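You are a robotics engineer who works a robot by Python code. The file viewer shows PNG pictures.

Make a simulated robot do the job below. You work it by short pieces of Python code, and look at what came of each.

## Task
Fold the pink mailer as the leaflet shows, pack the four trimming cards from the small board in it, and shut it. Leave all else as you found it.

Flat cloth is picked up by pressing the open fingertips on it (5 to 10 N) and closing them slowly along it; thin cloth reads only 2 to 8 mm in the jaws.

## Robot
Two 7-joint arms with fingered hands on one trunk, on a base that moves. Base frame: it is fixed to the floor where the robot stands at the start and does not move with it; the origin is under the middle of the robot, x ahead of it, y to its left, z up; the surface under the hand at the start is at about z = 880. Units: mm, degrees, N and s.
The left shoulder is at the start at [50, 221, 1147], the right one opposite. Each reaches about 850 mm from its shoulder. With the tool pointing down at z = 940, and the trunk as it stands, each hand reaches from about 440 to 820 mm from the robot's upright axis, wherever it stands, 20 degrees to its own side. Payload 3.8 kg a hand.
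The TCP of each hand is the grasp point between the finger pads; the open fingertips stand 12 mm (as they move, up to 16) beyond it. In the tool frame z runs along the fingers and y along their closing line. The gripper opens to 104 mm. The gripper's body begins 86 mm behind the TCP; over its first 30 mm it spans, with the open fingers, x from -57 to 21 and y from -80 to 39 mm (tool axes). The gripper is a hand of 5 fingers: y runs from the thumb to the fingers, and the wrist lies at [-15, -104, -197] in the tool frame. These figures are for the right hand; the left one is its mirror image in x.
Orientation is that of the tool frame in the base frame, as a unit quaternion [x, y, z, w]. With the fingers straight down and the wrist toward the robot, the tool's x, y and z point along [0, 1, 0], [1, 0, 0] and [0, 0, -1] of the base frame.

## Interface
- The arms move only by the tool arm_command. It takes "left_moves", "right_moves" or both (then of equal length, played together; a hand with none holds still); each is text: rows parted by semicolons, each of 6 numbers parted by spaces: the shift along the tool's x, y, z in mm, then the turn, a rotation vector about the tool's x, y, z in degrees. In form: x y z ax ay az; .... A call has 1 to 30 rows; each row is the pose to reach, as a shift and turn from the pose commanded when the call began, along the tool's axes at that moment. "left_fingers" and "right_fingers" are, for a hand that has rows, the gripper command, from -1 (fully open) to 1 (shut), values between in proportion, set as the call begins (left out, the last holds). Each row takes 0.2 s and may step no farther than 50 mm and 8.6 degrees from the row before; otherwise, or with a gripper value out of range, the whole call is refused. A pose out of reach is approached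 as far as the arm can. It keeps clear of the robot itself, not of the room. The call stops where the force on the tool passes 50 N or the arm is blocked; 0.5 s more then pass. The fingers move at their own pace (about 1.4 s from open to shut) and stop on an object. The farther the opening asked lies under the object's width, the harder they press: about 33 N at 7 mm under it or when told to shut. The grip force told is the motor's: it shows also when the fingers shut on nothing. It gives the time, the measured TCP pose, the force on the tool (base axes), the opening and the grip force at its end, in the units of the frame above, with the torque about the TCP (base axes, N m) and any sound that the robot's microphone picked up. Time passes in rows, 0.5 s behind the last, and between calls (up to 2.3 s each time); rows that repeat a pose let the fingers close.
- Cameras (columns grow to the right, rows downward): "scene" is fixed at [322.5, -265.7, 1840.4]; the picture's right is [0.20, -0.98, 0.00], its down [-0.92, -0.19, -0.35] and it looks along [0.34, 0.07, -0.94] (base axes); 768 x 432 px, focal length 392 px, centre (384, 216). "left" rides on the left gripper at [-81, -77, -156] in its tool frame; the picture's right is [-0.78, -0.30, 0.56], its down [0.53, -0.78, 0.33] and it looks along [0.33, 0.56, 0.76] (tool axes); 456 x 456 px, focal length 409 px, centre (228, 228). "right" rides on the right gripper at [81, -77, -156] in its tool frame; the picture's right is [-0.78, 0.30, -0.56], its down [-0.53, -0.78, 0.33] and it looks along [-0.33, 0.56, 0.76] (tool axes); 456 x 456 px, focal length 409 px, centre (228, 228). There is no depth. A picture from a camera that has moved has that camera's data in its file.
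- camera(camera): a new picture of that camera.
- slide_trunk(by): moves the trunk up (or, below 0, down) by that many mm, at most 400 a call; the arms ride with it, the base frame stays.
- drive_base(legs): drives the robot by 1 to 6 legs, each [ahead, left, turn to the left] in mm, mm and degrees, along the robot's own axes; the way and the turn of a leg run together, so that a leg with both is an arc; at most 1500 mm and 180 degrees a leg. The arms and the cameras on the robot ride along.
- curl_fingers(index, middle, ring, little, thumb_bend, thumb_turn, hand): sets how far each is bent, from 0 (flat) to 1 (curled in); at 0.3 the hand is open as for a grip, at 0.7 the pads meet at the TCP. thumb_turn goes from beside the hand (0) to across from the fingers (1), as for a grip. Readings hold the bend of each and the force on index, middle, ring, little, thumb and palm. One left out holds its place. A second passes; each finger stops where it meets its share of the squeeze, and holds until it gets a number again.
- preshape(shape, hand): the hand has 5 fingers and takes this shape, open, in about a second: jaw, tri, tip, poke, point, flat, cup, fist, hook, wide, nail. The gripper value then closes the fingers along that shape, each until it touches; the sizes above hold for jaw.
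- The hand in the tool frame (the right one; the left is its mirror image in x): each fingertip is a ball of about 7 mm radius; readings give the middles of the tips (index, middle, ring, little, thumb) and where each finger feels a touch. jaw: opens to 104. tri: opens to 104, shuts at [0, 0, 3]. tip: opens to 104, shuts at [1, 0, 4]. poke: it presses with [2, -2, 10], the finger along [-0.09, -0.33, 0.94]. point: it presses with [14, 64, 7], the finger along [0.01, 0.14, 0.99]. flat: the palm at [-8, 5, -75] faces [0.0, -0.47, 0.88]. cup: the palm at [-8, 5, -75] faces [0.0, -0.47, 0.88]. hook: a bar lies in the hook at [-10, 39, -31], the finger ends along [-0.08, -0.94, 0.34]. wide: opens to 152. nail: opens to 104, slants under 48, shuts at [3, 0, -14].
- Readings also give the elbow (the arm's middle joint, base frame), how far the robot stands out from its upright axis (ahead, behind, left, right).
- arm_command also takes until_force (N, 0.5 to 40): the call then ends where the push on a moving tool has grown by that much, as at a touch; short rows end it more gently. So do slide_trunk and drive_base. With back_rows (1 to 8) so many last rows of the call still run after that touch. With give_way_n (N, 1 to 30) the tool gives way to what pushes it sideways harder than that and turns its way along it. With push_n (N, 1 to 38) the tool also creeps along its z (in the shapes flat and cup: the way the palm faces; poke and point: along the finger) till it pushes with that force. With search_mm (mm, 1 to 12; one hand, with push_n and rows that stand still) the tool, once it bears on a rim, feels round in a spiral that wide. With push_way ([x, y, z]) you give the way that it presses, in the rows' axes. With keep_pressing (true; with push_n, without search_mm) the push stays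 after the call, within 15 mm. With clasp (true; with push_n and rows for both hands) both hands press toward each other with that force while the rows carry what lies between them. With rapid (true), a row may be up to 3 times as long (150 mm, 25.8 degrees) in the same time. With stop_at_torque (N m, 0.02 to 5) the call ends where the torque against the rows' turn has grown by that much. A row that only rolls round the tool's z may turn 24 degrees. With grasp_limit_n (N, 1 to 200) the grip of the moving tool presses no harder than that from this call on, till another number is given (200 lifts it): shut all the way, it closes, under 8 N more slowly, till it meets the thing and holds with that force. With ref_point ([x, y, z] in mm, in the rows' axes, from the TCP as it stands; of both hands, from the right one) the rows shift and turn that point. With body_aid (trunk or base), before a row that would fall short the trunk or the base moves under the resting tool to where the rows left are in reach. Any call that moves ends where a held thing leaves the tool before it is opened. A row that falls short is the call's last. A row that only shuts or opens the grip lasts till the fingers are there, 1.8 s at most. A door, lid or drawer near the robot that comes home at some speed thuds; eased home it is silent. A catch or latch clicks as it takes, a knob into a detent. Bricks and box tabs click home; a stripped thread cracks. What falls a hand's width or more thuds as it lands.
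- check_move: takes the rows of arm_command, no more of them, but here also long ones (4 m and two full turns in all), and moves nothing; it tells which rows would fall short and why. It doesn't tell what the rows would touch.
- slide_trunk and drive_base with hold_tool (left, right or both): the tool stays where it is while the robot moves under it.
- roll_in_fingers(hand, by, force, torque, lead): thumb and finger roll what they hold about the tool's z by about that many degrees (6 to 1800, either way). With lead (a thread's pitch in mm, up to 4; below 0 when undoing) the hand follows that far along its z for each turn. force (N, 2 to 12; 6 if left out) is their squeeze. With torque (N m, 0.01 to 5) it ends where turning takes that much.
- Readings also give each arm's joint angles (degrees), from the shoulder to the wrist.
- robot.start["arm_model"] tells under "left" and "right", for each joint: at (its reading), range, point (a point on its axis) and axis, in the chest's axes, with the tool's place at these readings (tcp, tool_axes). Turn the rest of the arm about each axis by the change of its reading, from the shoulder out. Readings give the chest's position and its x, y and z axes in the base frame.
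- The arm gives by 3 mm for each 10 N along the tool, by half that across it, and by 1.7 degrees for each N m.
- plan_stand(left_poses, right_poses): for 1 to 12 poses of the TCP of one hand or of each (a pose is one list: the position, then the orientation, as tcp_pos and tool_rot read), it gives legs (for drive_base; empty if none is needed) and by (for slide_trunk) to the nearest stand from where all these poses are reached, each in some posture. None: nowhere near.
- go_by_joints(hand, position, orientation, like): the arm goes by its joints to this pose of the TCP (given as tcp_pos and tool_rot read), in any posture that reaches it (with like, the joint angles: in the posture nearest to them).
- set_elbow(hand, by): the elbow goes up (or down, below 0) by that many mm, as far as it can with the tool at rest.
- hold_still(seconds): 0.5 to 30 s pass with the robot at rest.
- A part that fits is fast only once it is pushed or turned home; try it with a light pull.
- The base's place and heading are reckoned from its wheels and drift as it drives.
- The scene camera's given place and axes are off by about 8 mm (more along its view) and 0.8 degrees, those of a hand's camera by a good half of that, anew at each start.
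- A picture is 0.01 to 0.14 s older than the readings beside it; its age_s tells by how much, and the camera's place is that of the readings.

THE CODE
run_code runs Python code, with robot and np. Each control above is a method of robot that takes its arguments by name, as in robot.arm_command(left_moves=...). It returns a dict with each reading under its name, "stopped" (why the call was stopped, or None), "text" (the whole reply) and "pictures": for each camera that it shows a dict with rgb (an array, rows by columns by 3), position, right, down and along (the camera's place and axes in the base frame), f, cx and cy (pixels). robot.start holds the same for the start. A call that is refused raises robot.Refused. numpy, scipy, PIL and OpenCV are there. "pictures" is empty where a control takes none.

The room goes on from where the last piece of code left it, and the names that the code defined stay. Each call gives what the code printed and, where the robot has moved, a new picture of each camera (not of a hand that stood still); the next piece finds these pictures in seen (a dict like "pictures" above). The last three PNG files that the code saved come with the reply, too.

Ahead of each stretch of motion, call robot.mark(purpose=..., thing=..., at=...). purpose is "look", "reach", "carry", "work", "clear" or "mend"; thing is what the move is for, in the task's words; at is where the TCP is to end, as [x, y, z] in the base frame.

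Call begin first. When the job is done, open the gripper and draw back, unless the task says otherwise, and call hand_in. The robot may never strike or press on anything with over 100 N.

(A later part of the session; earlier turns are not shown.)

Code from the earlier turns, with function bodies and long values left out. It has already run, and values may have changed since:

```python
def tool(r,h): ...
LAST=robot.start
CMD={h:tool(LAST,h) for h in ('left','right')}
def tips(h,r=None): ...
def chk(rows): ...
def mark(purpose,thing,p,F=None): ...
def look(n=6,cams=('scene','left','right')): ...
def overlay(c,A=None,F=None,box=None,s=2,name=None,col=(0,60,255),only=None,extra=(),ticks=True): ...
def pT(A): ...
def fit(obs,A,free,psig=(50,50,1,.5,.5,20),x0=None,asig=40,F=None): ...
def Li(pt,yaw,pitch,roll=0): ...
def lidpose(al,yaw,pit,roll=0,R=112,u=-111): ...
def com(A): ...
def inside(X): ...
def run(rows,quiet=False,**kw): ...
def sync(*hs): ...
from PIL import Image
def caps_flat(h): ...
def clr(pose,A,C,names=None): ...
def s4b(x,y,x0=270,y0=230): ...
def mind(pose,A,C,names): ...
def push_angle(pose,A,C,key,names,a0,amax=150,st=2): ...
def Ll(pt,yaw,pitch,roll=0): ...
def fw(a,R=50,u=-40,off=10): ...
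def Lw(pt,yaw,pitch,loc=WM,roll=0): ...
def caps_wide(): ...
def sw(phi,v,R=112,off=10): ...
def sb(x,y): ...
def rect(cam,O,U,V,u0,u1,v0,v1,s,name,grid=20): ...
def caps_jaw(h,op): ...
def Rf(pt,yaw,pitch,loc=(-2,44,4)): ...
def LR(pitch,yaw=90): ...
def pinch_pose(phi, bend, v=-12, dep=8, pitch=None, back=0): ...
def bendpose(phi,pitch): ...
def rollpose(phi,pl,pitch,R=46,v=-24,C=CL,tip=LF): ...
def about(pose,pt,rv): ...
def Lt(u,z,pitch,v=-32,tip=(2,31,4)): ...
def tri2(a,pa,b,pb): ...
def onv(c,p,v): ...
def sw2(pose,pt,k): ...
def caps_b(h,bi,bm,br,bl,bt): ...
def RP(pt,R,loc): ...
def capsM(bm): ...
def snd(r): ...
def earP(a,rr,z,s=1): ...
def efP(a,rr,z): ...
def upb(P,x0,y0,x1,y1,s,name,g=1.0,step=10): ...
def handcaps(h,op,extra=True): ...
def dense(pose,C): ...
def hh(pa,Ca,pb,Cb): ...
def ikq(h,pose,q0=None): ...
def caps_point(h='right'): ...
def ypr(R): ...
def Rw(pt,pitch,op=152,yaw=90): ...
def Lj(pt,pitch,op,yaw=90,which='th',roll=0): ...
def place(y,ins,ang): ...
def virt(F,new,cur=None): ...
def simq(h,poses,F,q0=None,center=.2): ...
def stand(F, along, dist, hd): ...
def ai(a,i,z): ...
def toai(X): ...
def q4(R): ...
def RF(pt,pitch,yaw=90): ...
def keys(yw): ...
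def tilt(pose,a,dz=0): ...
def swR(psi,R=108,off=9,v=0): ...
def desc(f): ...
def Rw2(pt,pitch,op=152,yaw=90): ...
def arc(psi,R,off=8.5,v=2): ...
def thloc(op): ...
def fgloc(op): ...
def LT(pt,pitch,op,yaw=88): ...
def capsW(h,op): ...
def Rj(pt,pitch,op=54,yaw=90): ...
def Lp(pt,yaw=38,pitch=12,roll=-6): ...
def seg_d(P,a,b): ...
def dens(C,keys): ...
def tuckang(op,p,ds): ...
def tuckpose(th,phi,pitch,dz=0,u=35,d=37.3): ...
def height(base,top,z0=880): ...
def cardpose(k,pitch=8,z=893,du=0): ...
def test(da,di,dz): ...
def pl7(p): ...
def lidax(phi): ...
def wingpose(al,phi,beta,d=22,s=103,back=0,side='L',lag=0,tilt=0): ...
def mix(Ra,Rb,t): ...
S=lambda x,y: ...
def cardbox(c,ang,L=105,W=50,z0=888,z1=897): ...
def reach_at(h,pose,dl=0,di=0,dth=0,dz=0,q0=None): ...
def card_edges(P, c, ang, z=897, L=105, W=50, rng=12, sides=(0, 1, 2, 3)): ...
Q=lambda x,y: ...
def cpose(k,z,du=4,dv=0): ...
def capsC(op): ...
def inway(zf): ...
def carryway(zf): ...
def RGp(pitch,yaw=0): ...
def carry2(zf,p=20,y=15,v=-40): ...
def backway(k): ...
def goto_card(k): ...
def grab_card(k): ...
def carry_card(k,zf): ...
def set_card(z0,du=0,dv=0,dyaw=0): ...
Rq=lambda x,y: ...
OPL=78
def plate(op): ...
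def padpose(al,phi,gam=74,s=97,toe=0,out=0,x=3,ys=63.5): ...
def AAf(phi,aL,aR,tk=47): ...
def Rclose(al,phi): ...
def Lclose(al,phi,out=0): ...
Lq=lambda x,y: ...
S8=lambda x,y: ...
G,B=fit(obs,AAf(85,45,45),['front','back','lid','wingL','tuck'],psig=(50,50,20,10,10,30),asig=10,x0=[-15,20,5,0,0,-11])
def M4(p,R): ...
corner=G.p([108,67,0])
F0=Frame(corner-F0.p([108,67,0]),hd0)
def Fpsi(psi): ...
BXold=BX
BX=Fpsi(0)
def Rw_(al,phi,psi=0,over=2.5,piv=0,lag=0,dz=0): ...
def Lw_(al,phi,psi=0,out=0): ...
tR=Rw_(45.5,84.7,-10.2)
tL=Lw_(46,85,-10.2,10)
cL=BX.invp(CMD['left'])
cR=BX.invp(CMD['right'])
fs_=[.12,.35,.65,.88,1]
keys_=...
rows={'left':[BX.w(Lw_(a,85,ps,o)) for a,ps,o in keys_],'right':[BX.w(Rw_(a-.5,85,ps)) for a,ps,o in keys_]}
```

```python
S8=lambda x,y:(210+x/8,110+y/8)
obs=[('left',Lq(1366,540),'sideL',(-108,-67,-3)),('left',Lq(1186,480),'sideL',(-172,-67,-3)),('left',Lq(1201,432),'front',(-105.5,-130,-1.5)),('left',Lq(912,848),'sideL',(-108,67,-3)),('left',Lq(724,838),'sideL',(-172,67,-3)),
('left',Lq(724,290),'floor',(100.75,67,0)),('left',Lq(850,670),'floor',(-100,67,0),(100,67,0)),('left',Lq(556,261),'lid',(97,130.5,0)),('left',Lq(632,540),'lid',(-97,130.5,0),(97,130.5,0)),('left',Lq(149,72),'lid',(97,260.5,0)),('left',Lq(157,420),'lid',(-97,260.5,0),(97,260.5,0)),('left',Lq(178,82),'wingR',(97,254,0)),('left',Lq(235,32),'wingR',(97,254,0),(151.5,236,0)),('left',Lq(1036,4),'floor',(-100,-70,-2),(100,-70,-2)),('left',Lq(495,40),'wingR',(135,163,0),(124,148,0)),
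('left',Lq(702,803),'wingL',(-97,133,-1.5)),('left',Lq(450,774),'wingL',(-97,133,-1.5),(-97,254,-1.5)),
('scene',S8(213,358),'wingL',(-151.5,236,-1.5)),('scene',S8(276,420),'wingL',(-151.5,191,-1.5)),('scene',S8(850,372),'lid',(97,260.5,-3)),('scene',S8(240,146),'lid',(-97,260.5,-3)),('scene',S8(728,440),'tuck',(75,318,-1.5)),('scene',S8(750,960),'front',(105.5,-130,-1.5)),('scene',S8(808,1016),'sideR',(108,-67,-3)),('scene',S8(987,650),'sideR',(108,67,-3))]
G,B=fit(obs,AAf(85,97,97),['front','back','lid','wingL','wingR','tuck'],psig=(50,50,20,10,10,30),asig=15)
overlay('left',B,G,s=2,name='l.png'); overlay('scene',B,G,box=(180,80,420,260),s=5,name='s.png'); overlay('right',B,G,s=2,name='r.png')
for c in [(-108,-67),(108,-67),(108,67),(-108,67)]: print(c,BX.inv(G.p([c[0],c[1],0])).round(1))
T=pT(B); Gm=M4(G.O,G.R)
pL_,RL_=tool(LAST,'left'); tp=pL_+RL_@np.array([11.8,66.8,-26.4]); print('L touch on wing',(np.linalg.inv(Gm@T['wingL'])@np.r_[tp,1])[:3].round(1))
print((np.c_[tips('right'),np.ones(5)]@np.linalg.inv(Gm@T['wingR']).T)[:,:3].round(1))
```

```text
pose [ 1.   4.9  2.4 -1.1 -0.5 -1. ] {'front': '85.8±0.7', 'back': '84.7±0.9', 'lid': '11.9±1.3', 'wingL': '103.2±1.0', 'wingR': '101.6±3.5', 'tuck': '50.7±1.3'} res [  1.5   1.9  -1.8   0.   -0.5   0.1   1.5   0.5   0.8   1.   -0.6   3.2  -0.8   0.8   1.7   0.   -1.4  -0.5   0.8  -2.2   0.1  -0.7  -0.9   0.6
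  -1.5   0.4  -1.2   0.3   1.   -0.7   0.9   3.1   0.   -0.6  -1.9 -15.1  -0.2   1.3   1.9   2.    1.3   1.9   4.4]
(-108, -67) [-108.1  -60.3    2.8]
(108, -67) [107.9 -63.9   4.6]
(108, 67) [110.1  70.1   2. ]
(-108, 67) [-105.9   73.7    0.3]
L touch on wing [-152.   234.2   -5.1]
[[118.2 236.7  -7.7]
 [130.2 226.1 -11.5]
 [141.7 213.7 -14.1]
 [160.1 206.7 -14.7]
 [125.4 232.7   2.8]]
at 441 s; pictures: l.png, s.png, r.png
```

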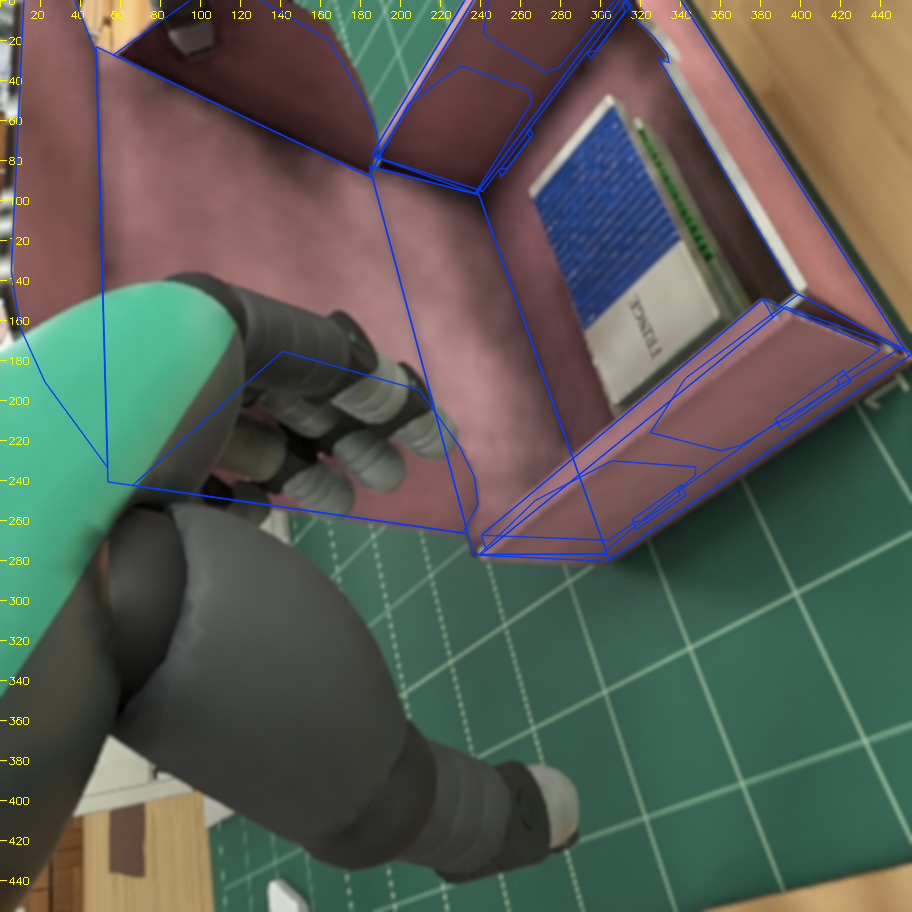

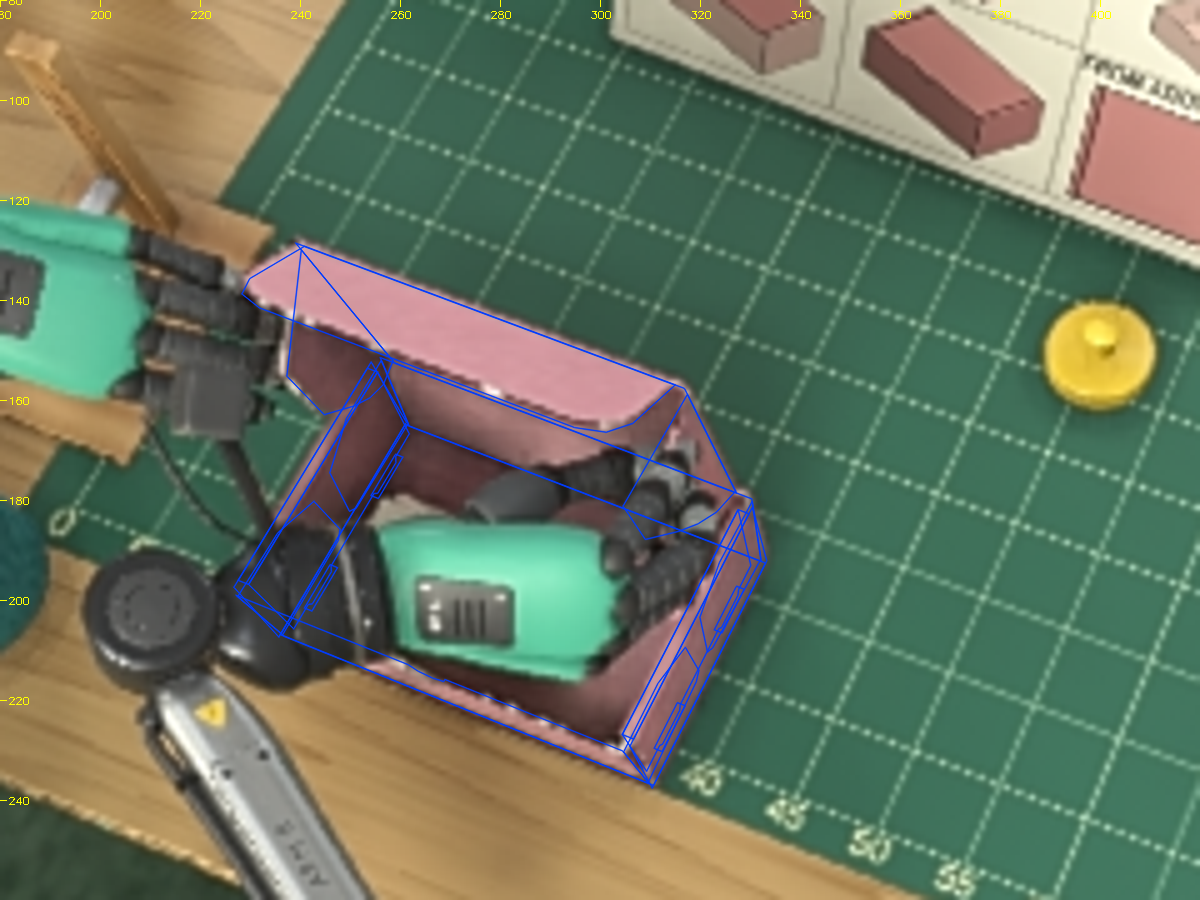

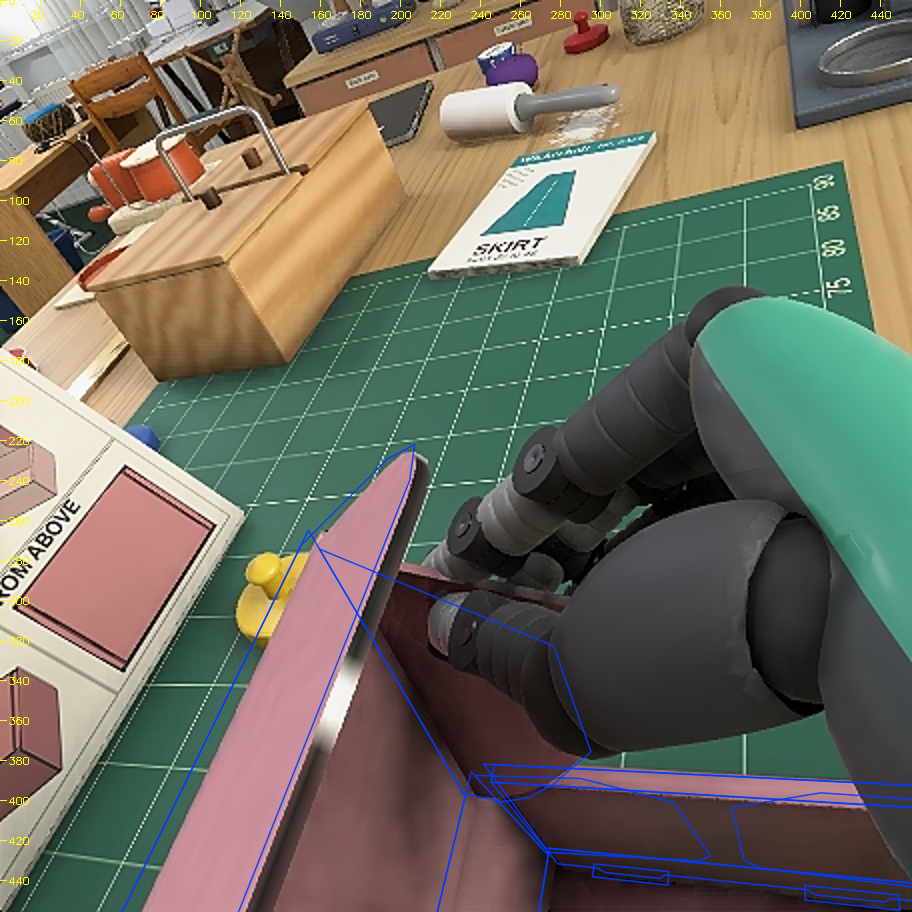

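```python
CR_=handcaps('right',1); CL_=handcaps('left',OPL)
for phi,piv,over in [(60,4,1),(55,7,0),(49,7,0),(49,11,0),(49,14,0),(46,14,0)]:
    pR=Rw_(94,phi,piv=piv,over=over); A2=AAf(phi,95,94,50)
    print(phi,piv,pR[0].round(),[(k,mind(pR,A2,CR_,[k])[0]) for k in ['tuck','topR','front']],{k:v for k,v in clr(pR,A2,CR_,['topR','front']).items() if k in ('r','l','b2','w')},'wrist',(pR[0]+pR[1]@[-15,-104,-197]).round())
for phi in (55,49,46):
    pL=Lw_(94,phi); print(phi,pL[0].round(),{k:v for k,v in clr(pL,AAf(phi,99,94,50),CL_,['topL','front']).items() if k in ('i','m','t')},'cam',(pL[0]+pL[1]@[-81,-77,-156]).round())
print('cone',BX.inv(BXold.p([-310,-106,125])))
```

```text
60 4 [ 98.  -3. 142.] [('tuck', 23.0), ('topR', 28.0), ('front', 39.0)] {'r': '41 topR@0.0', 'l': '28 topR@0.0', 'b2': '38 topR@0.0', 'w': '75 front@0.0'} wrist [ -27. -187.  149.]
55 7 [ 98.  -9. 135.] [('tuck', 19.0), ('topR', 20.0), ('front', 31.0)] {'r': '34 topR@0.0', 'l': '20 topR@0.0', 'b2': '31 front@0.0', 'w': '72 front@0.0'} wrist [ -25. -195.  137.]
49 7 [ 98. -16. 126.] [('tuck', 19.0), ('topR', 10.0), ('front', 19.0)] {'r': '24 topR@0.1', 'l': '10 topR@0.1', 'b2': '19 front@0.0', 'w': '63 front@0.0'} wrist [ -25. -202.  109.]
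49 11 [ 98. -16. 126.] [('tuck', 15.0), ('topR', 11.0), ('front', 24.0)] {'r': '25 topR@0.0', 'l': '11 topR@0.0', 'b2': '25 front@0.0', 'w': '70 front@0.0'} wrist [ -25. -203.  123.]
49 14 [ 98. -16. 126.] [('tuck', 11.0), ('topR', 12.0), ('front', 28.0)] {'r': '25 topR@0.0', 'l': '12 topR@0.0', 'b2': '29 front@0.0', 'w': '74 front@0.0'} wrist [ -24. -203.  133.]
46 14 [ 98. -19. 122.] [('tuck', 11.0), ('topR', 6.0), ('front', 22.0)] {'r': '20 topR@0.0', 'l': '6 topR@0.0', 'b2': '24 front@0.0', 'w': '70 front@0.0'} wrist [ -24. -206.  118.]
55 [-160.  -18.   94.] {'i': '16 topL@0.0', 'm': '29 topL@0.0', 't': '93 topL@0.0'} cam [-225. -196.  125.]
49 [-160.  -21.   85.] {'i': '7 topL@0.0', 'm': '22 topL@0.0', 't': '91 topL@0.0'} cam [-225. -201.   97.]
46 [-160.  -22.   80.] {'i': '3 topL@0.0', 'm': '17 topL@0.0', 't': '91 topL@0.0'} cam [-225. -202.   83.]
cone [-296.69  -93.57  126.62]
at 441 s; pictures: none, as the robot has not moved
```

```python
phis=[82,78,73.5,69,64.5,60,56,52,49]
rows={'left':[BX.w(Lw_(np.interp(p,[49,58,85],[93,96,97]),p)) for p in phis],
      'right':[BX.w(Rw_(np.interp(p,[49,57,85],[95,98,97]),p,piv=np.interp(p,[49,68],[7,0]),over=np.interp(p,[49,70],[1,2.5]))) for p in phis]}
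if chk(rows):
    mark('work','lid of the pink mailer',BX.inv(rows['right'][-1][0]))
    r=run(rows,until_force=12); snd(r); print(BX.inv(np.array(r['right_elbow'])).round(),BX.inv(np.array(r['left_elbow'])).round())
    look(5); A2=AAf(49,99,93,50)
    overlay('left',A2,s=2,name='l.png'); overlay('scene',A2,box=(180,80,420,260),s=5,name='s.png'); overlay('right',A2,s=2,name='r.png')
```

```text
9 rows: every row is in reach
t 443.8 stopped: None | chest z 1172.6 | robot [136.3, 332.0, -14.7]
   left_touch [None, [13.8, 62.2, -8.2], None, None, None]
   right_touch [[6.2, 0.0, 3.9], [-10.7, 0.6, 0.5], [-27.2, 1.0, -1.2], None, [0.2, -2.1, 2.5]]
  left tcp(box) [-162.7  -22.1   85.3] err [-2.  -1.5  0.5] 0.3 F(box) [ 0.  -0.3 -0.4] T [-0.02  0.01  0.  ] open 76.7 ff [0.0, 1.0, 0.0, 0.0, 0.1, 0.0]
     q [53, 45, -62, 126, 18, -50, -17] tips [[-117, -19, 82], [-117, -10, 94], [-120, -4, 110], [-118, -8, 132], [-210, -23, 80]]
  right tcp(box) [ 97.3 -17.1 129. ] err [-0.2 -0.8  2.9] 0.6 F(box) [0.6 0.6 4.5] T [ 0.15 -0.04 -0.01] open 0.1 ff [22.4, 4.9, 3.5, 0.0, 30.6, 0.0]
     q [28, 34, -46, 116, -52, -92, 166] tips [[102, -12, 135], [104, -16, 117], [104, -18, 102], [100, -30, 86], [90, -14, 129]]
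[ 200. -428.   60.] [-569. -294.  142.]
at 444 s; pictures: scene, right, left, l.png, s.png, r.png
```

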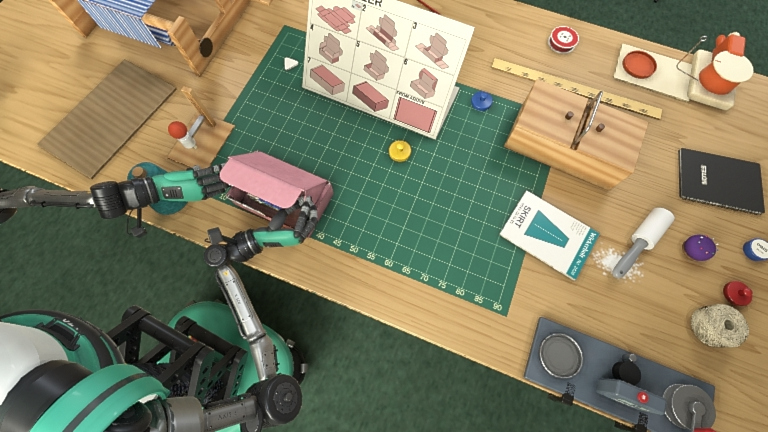

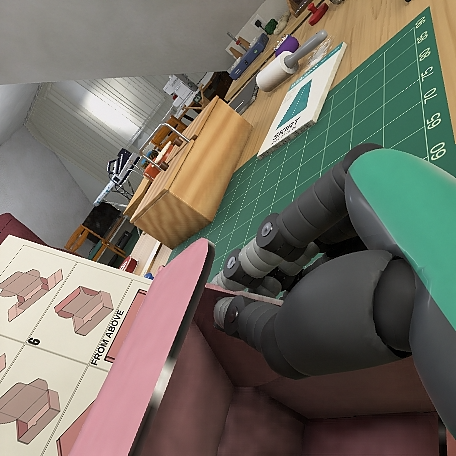

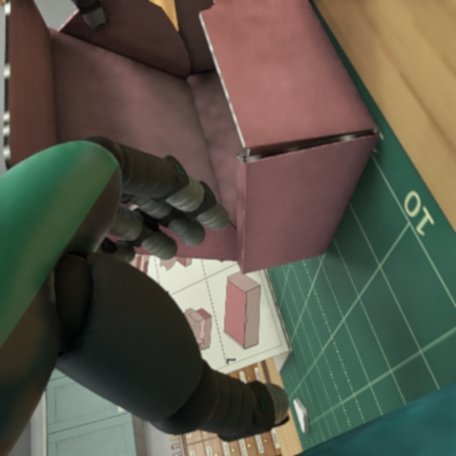

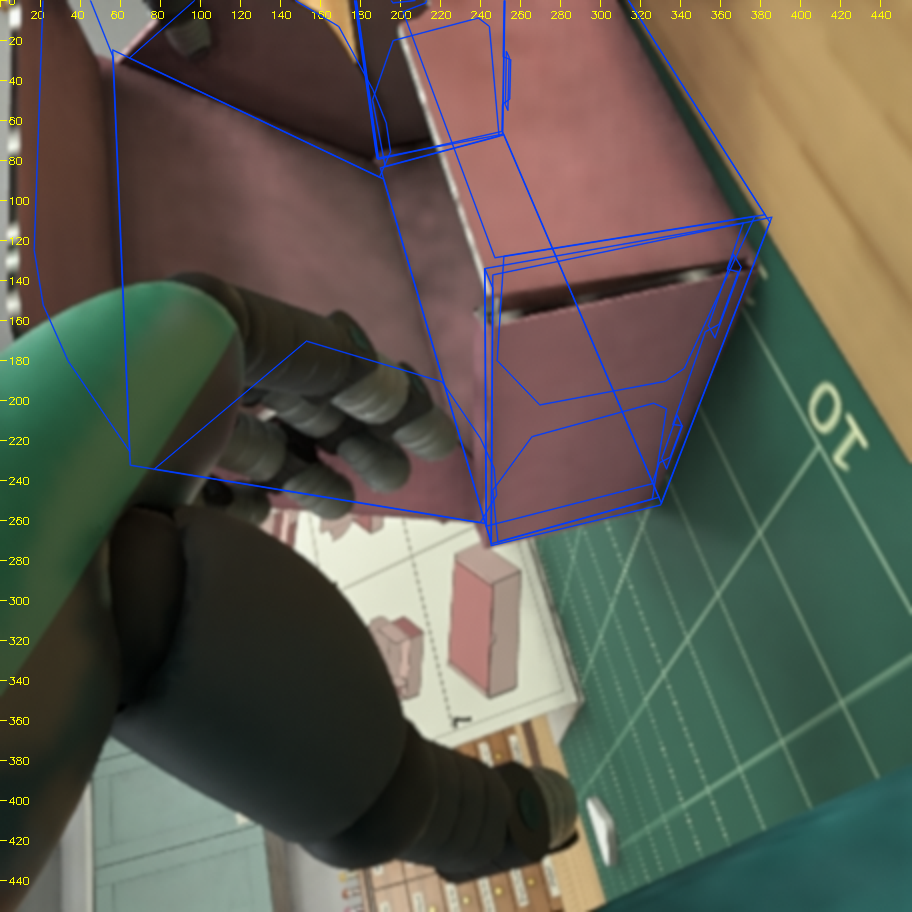

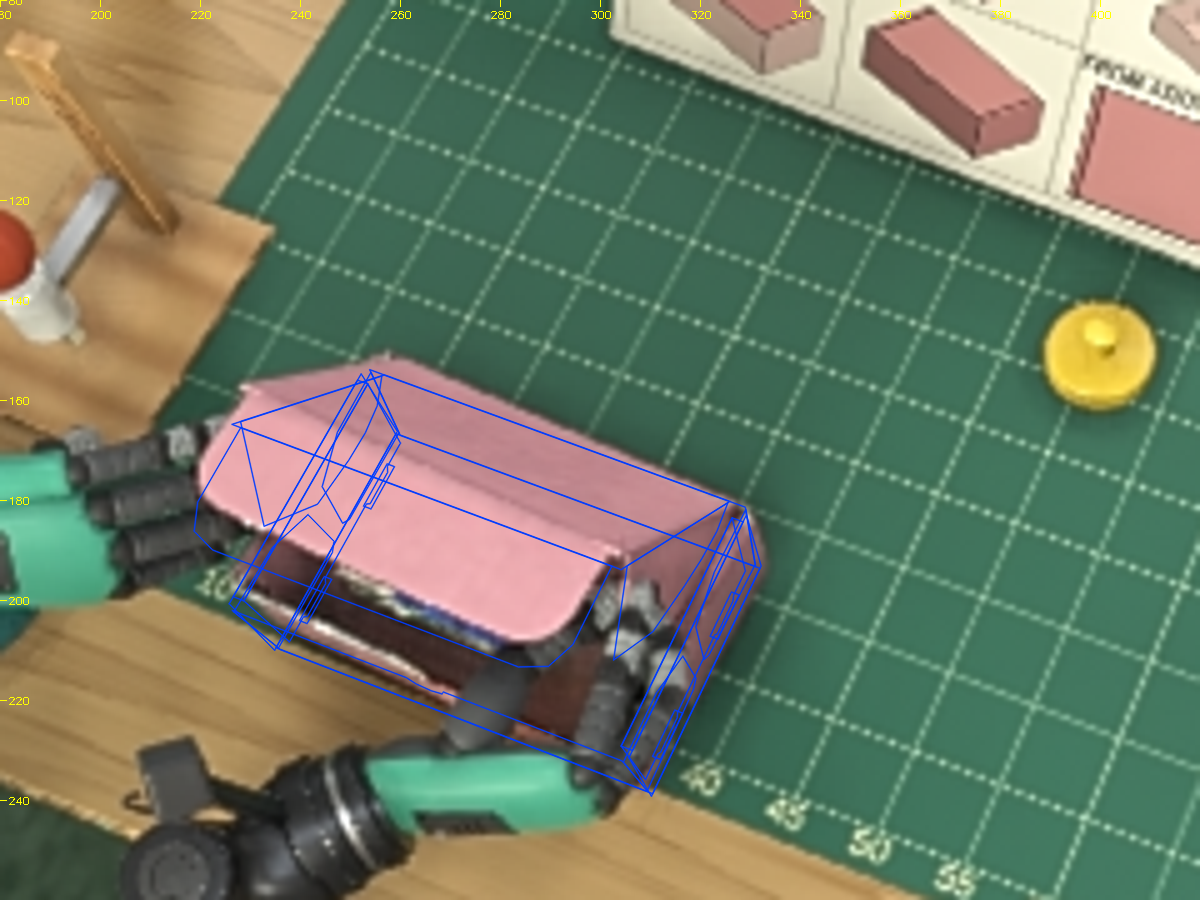

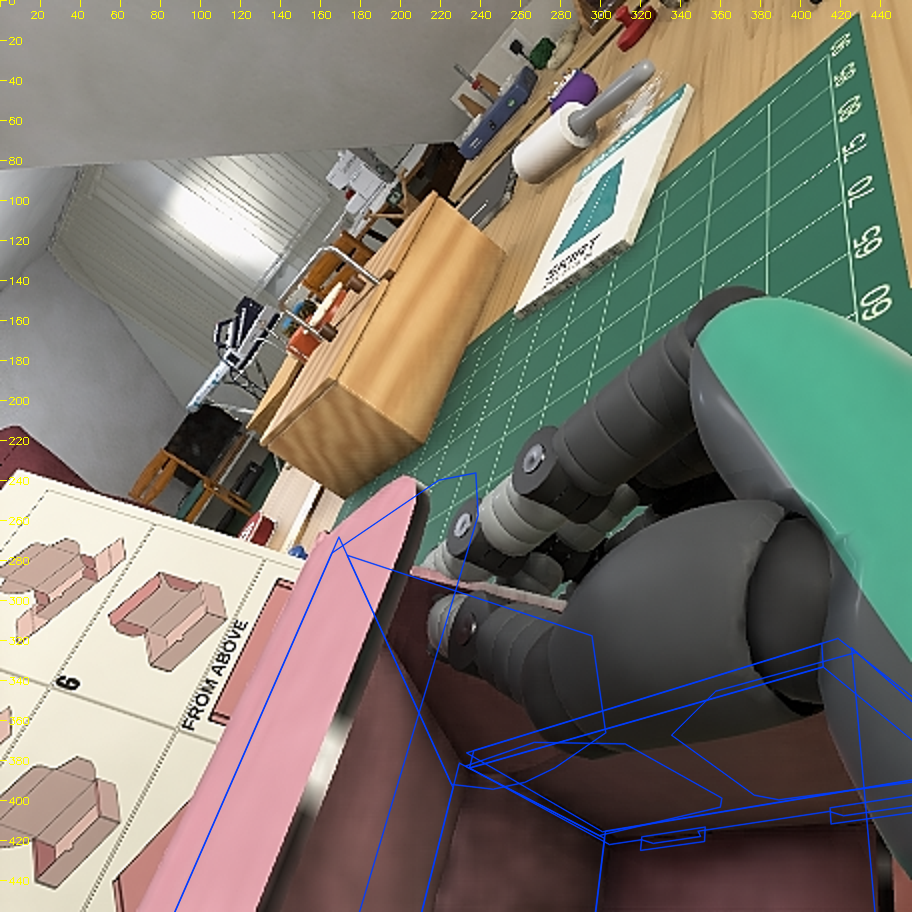

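```python
look(10)
def gam(im,g=.6): return (255*(im/255.)**g).astype(np.uint8)
Image.fromarray(gam(overlay('left',None,box=(0,0,400,290),s=3))).save('l.png')
Image.fromarray(gam(overlay('right',None,box=(170,260,456,456),s=4),.5)).save('r.png')
overlay('scene',None,box=(210,140,350,250),s=8,name='s.png')
```

```text
at 444 s; pictures: l.png, r.png, s.png
```

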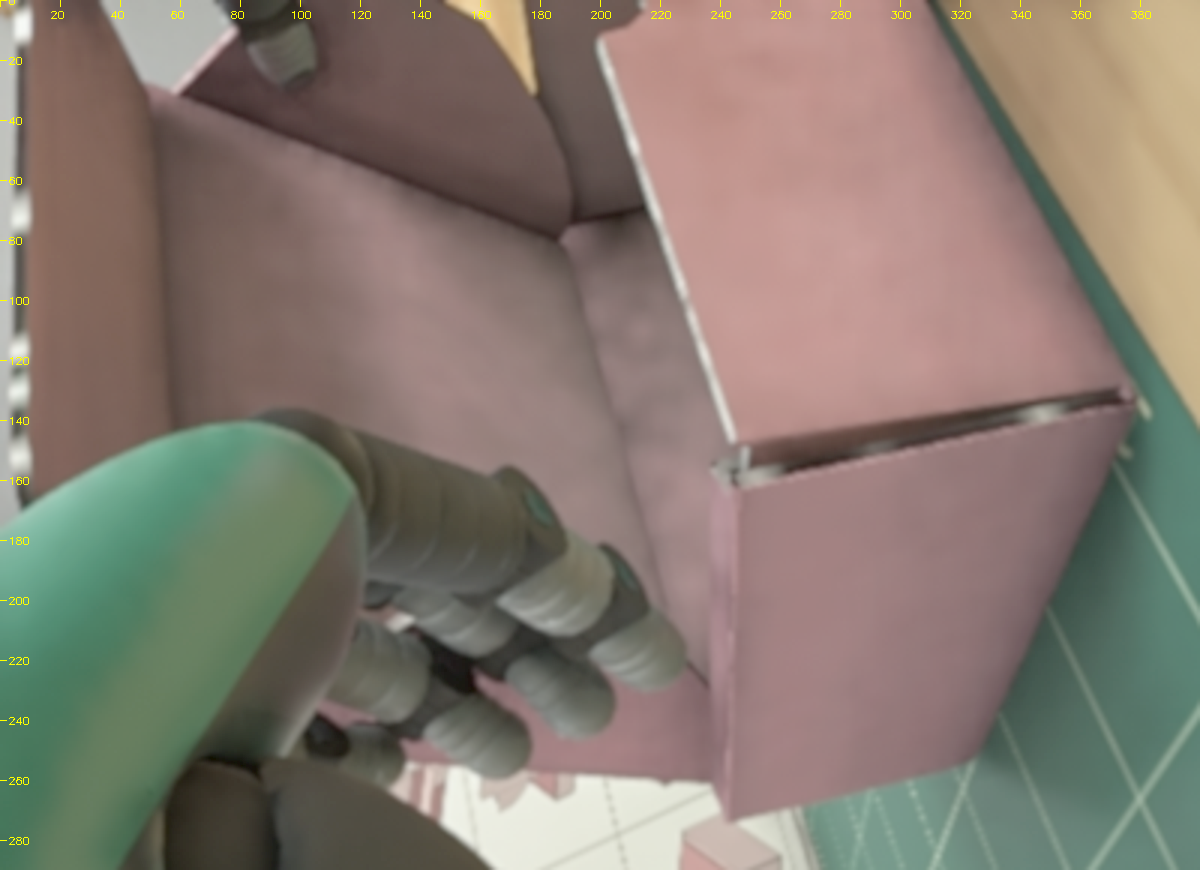

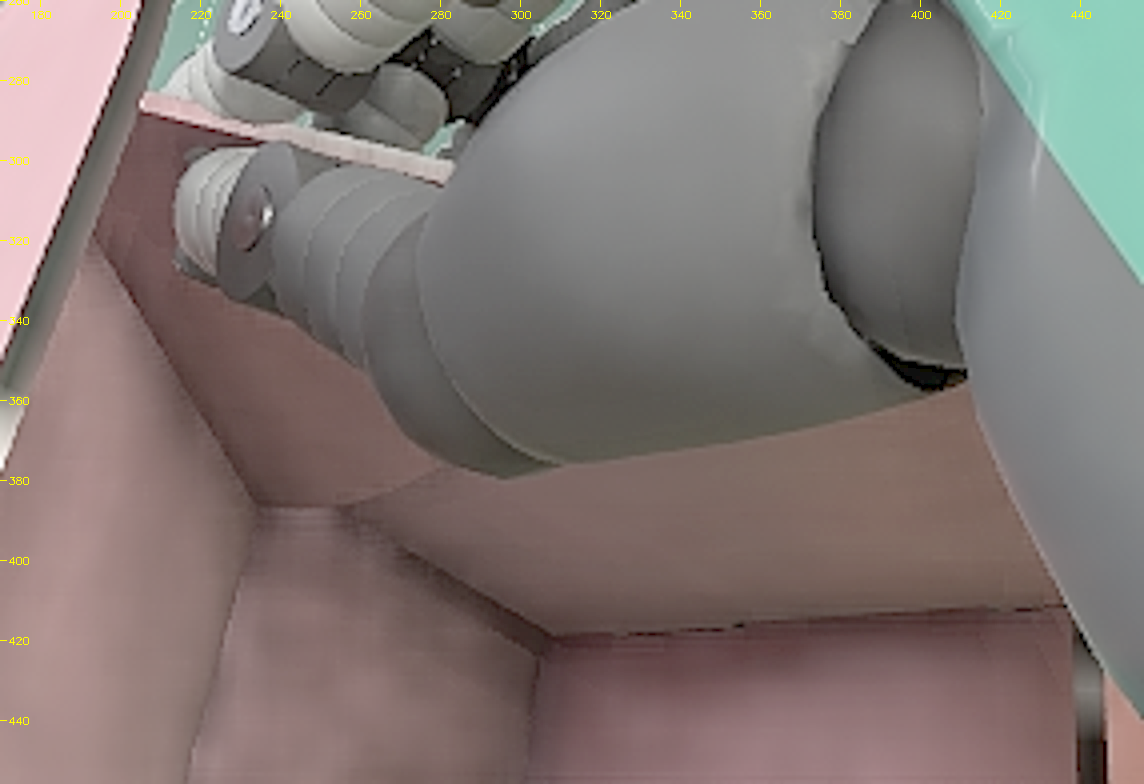

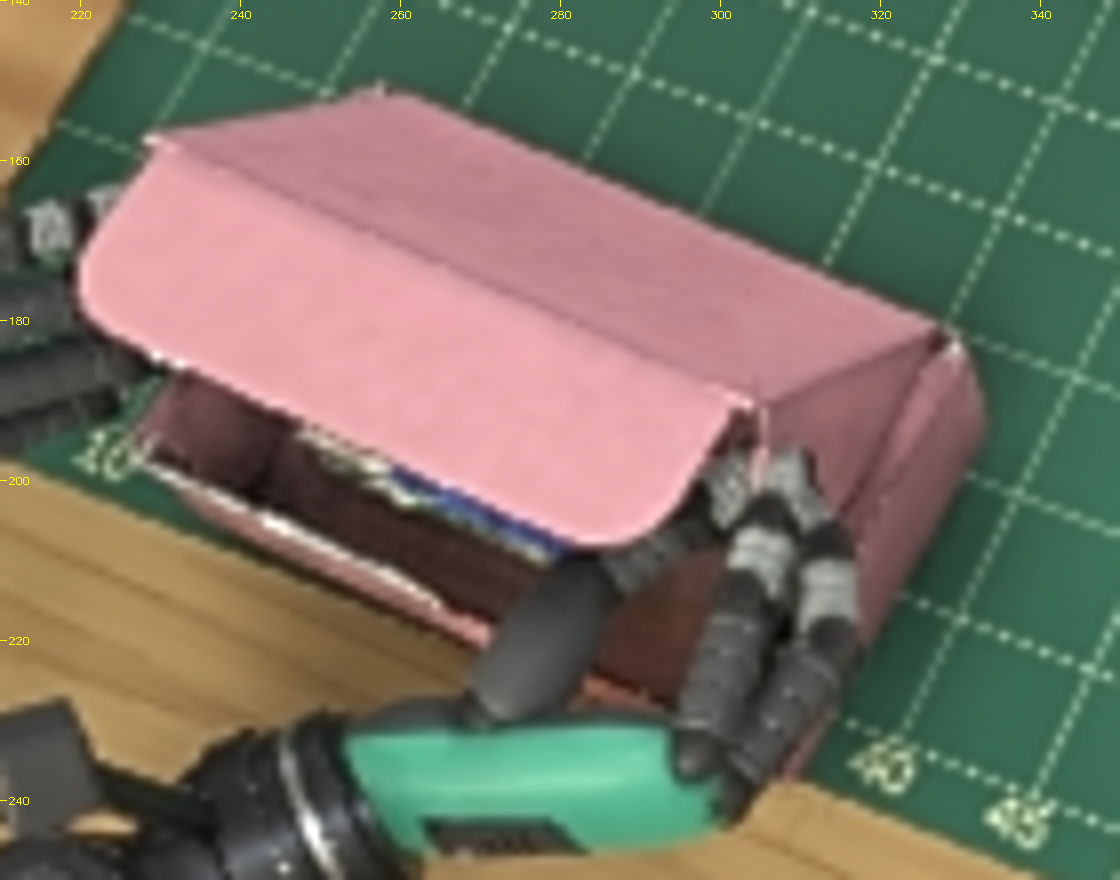

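```python
S8=lambda x,y:(210+x/8,140+y/8); Rq=lambda x,y:(170+x/4,260+y/4)
obs=[('left',Lq(1138,404),'sideL',(-108,-67,-3)),('left',Lq(740,492),'sideL',(-172,-67,-3)),('left',Lq(734,440),'front',(-105.5,-130,-1.5)),('left',Lq(978,758),'sideL',(-108,67,-3)),('left',Lq(733,820),'sideL',(-172,67,-3)),
('left',Lq(558,241),'lid',(97,130.5,0)),('left',Lq(650,560),'lid',(-97,130.5,0),(97,130.5,0)),('left',Lq(147,86),'lid',(97,260.5,0)),('left',Lq(172,420),'lid',(-97,260.5,0),(97,260.5,0)),('left',Lq(182,95),'wingR',(97,254,0)),('left',Lq(232,40),'wingR',(97,254,0),(151.5,236,0)),('left',Lq(932,4),'floor',(-100,-70,-2),(100,-70,-2)),('left',Lq(600,40),'front',(-10,-130,-1.5)),
('left',Lq(700,782),'wingL',(-97,133,-1.5),(-97,254,-1.5)),('left',Lq(410,764),'wingL',(-97,133,-1.5),(-97,254,-1.5)),
('right',Rq(548,636),'floor',(100.75,67,0)),('right',Rq(1060,606),'floor',(100.75,67,0),(100.75,-67,0)),('right',Rq(257,508),'lid',(97,130.5,0)),('right',Rq(90,240),'lid',(97,130.5,0),(97,260.5,0)),('right',Rq(190,780),'lid',(-97,130.5,0),(97,130.5,0)),
('scene',S8(760,402),'lid',(97,260.5,-3)),('scene',S8(150,140),'lid',(-97,260.5,-3)),('scene',S8(560,543),'tuck',(75,318,-1.5)),('scene',S8(170,362),'tuck',(-75,318,-1.5),(75,318,-1.5)),('scene',S8(142,462),'front',(-105.5,-130,-1.5)),('scene',S8(987,425),'sideR',(108,67,-3)),('scene',S8(700,212),'lid',(-97,130.5,-3),(97,130.5,-3))]
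G,B=fit(obs,AAf(52,97,93,48),['front','back','lid','wingR','tuck'],psig=(50,50,20,10,10,30),asig=15)
print('phi',180-B['back']-B['lid'])
overlay('left',B,G,s=2,name='l.png'); overlay('scene',B,G,box=(180,110,380,260),s=6,name='s.png'); overlay('right',B,G,s=2,name='r.png')
for c in [(-108,-67),(108,-67),(108,67),(-108,67)]: print(c,BX.inv(G.p([c[0],c[1],0])).round(1))
```

```text
pose [ 0.9  2.3  1.  -0.6  0.1 -3.3] {'front': '87.0±0.7', 'back': '87.3±1.0', 'lid': '40.2±1.3', 'wingR': '95.1±6.2', 'tuck': '42.3±1.7'} res [ 1.2  0.4 -1.1  0.5  0.1  0.9  0.9  1.8 -0.1  1.3  3.5  1.4 -2.4  0.5 -0.1  0.9 -2.   0.2  0.1 -2.6  0.1  0.8 -0.2 -1.1 -1.  -0.1  2.3 -1.2 -1.5
  0.1  2.9 -0.4  1.4  0.5  0.   3.9 -0.3  0.2 -2.4  2.   1.5  7.1 -5. ]
phi 52.559037195786374
(-108, -67) [-110.7  -58.4    1.9]
(108, -67) [104.9 -70.7   1.4]
(108, 67) [112.6  63.   -0. ]
(-108, 67) [-103.1   75.3    0.5]
at 444 s; pictures: l.png, s.png, r.png
```

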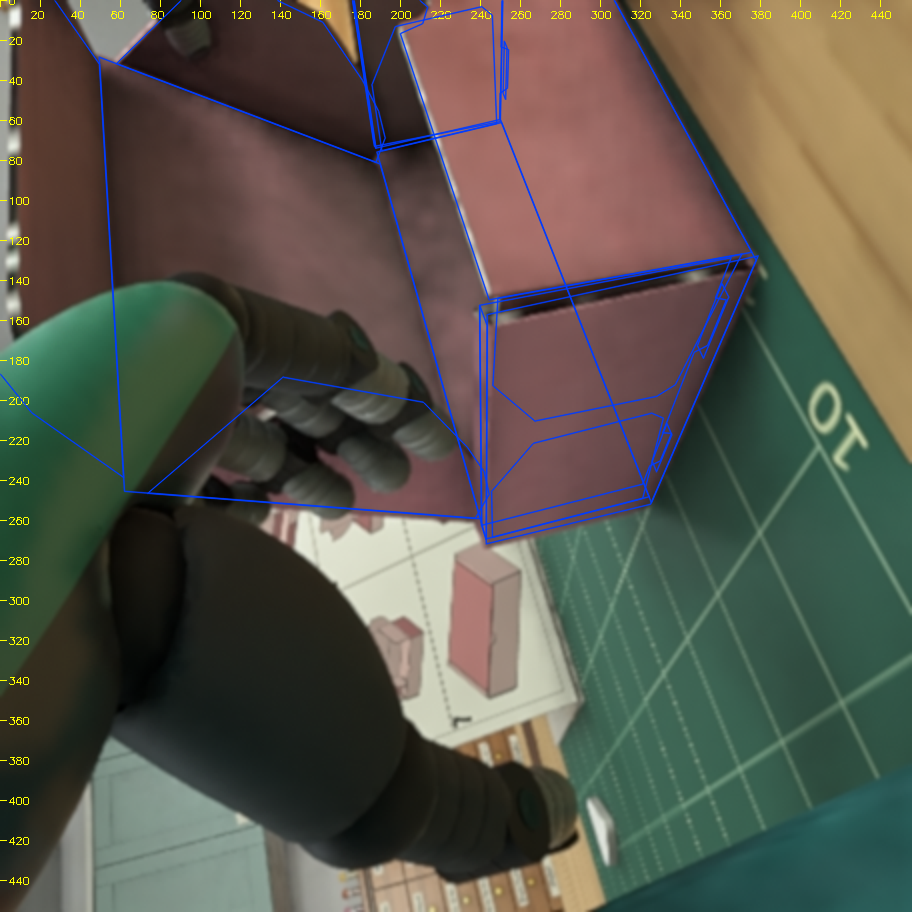

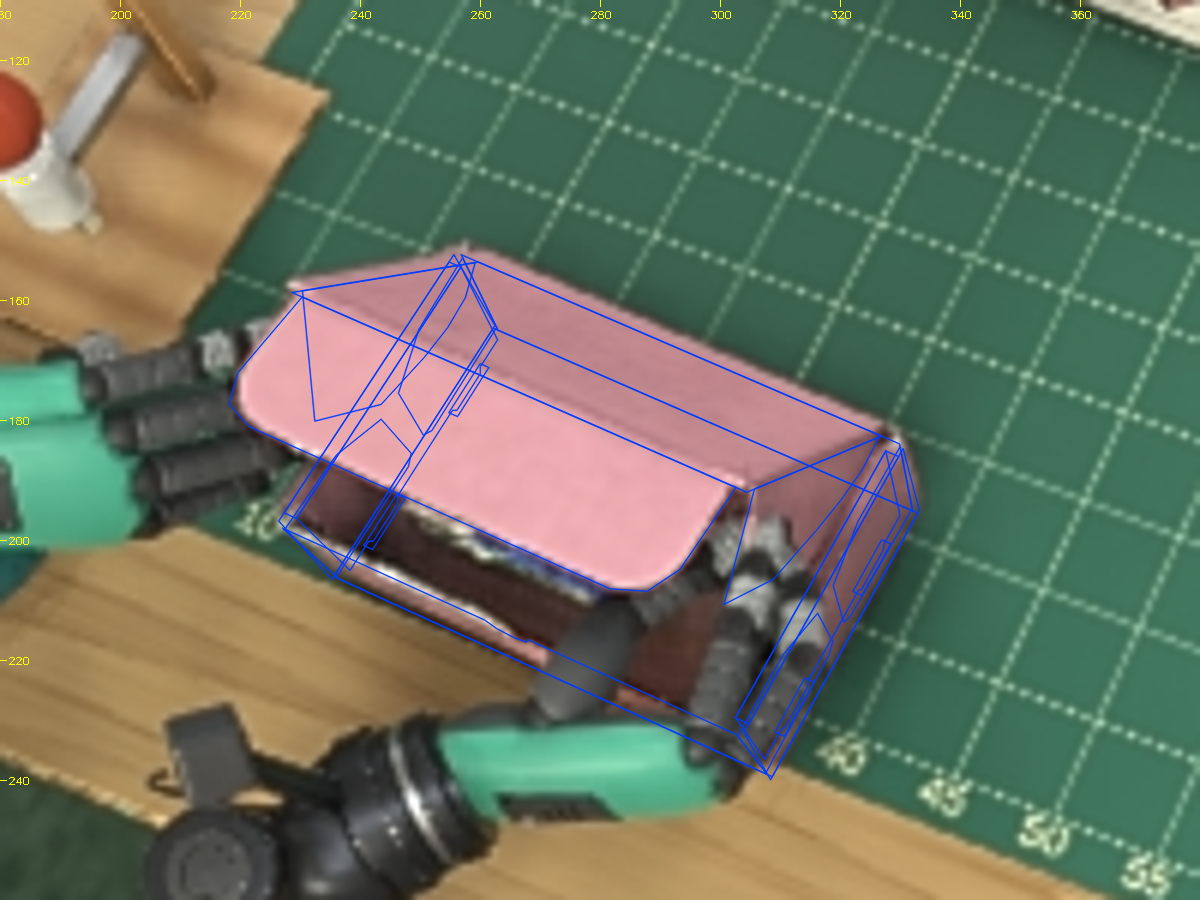

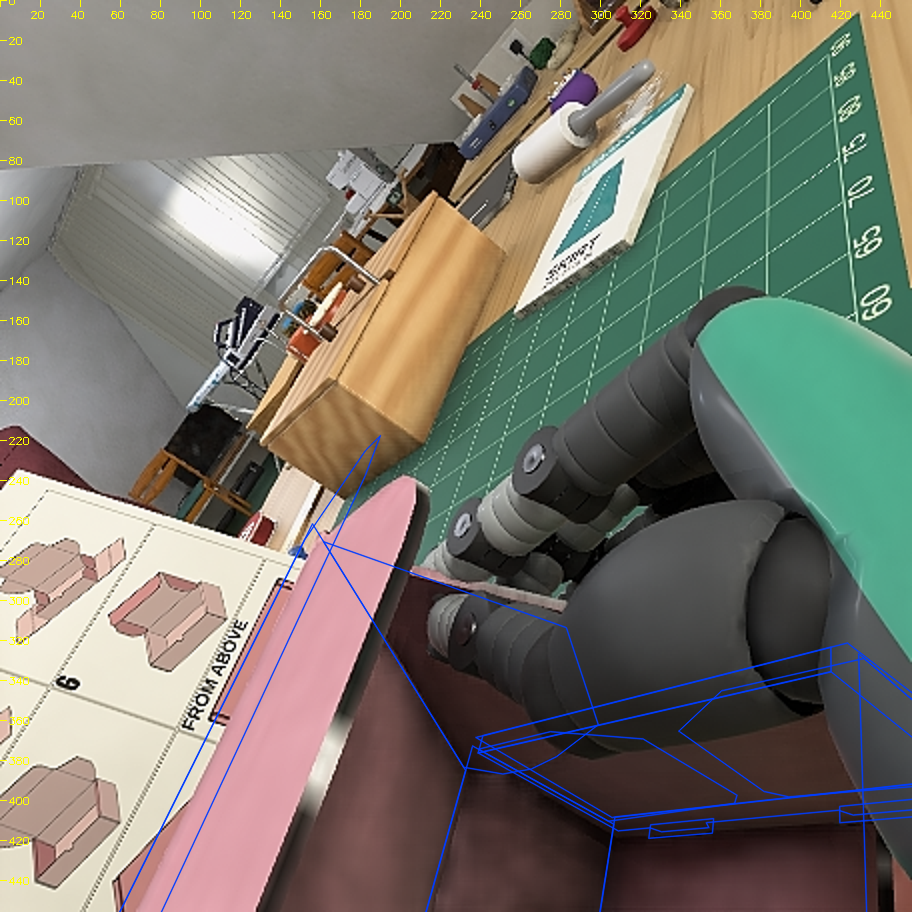

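```python
rows={'left':[BX.w(Lw_(92,48.5)),BX.w(Lw_(91,48))],'right':[BX.w(Rw_(94.5,47,piv=8.5,over=1)),BX.w(Rw_(94,45,piv=10,over=1))]}
if chk(rows):
    mark('work','lid of the pink mailer',BX.inv(rows['right'][-1][0]))
    r=run(rows,until_force=8); snd(r)
    look(8)
    Image.fromarray(gam(overlay('left',None,box=(0,0,400,290),s=3))).save('l.png')
    overlay('scene',None,box=(210,140,350,250),s=8,name='s.png')
```

```text
2 rows: every row is in reach
t 444.7 stopped: None | chest z 1171.6 | robot [136.3, 332.0, -14.7]
   left_touch [None, [13.7, 63.6, -17.2], None, None, None]
   right_touch [[6.3, -0.6, 4.0], [-11.6, 0.7, 1.4], [-25.5, 0.3, -0.7], None, [-0.1, -2.8, 3.1]]
  left tcp(box) [-163.1  -22.    83.1] err [-0.5 -1.3 -0.3] 0.4 F(box) [-1.1 -0.3  0. ] T [ 0.05  0.04 -0.03] open 76.6 ff [0.0, 1.8, 0.0, 0.1, 0.1, 0.0]
     q [53, 46, -62, 126, 17, -50, -17] tips [[-117, -19, 79], [-119, -10, 93], [-120, -4, 107], [-117, -8, 130], [-210, -22, 79]]
  right tcp(box) [ 97.2 -21.2 124.1] err [-0.8 -0.8  4.2] 0.7 F(box) [ 0.9 -0.1  6.4] T [ 0.18  0.02 -0.05] open 0.1 ff [23.1, 4.1, 2.7, 0.0, 28.9, 0.1]
     q [25, 34, -44, 116, -55, -89, 166] tips [[101, -17, 130], [102, -20, 114], [103, -21, 97], [100, -33, 80], [90, -18, 124]]
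at 445 s; pictures: scene, right, l.png, s.png
```

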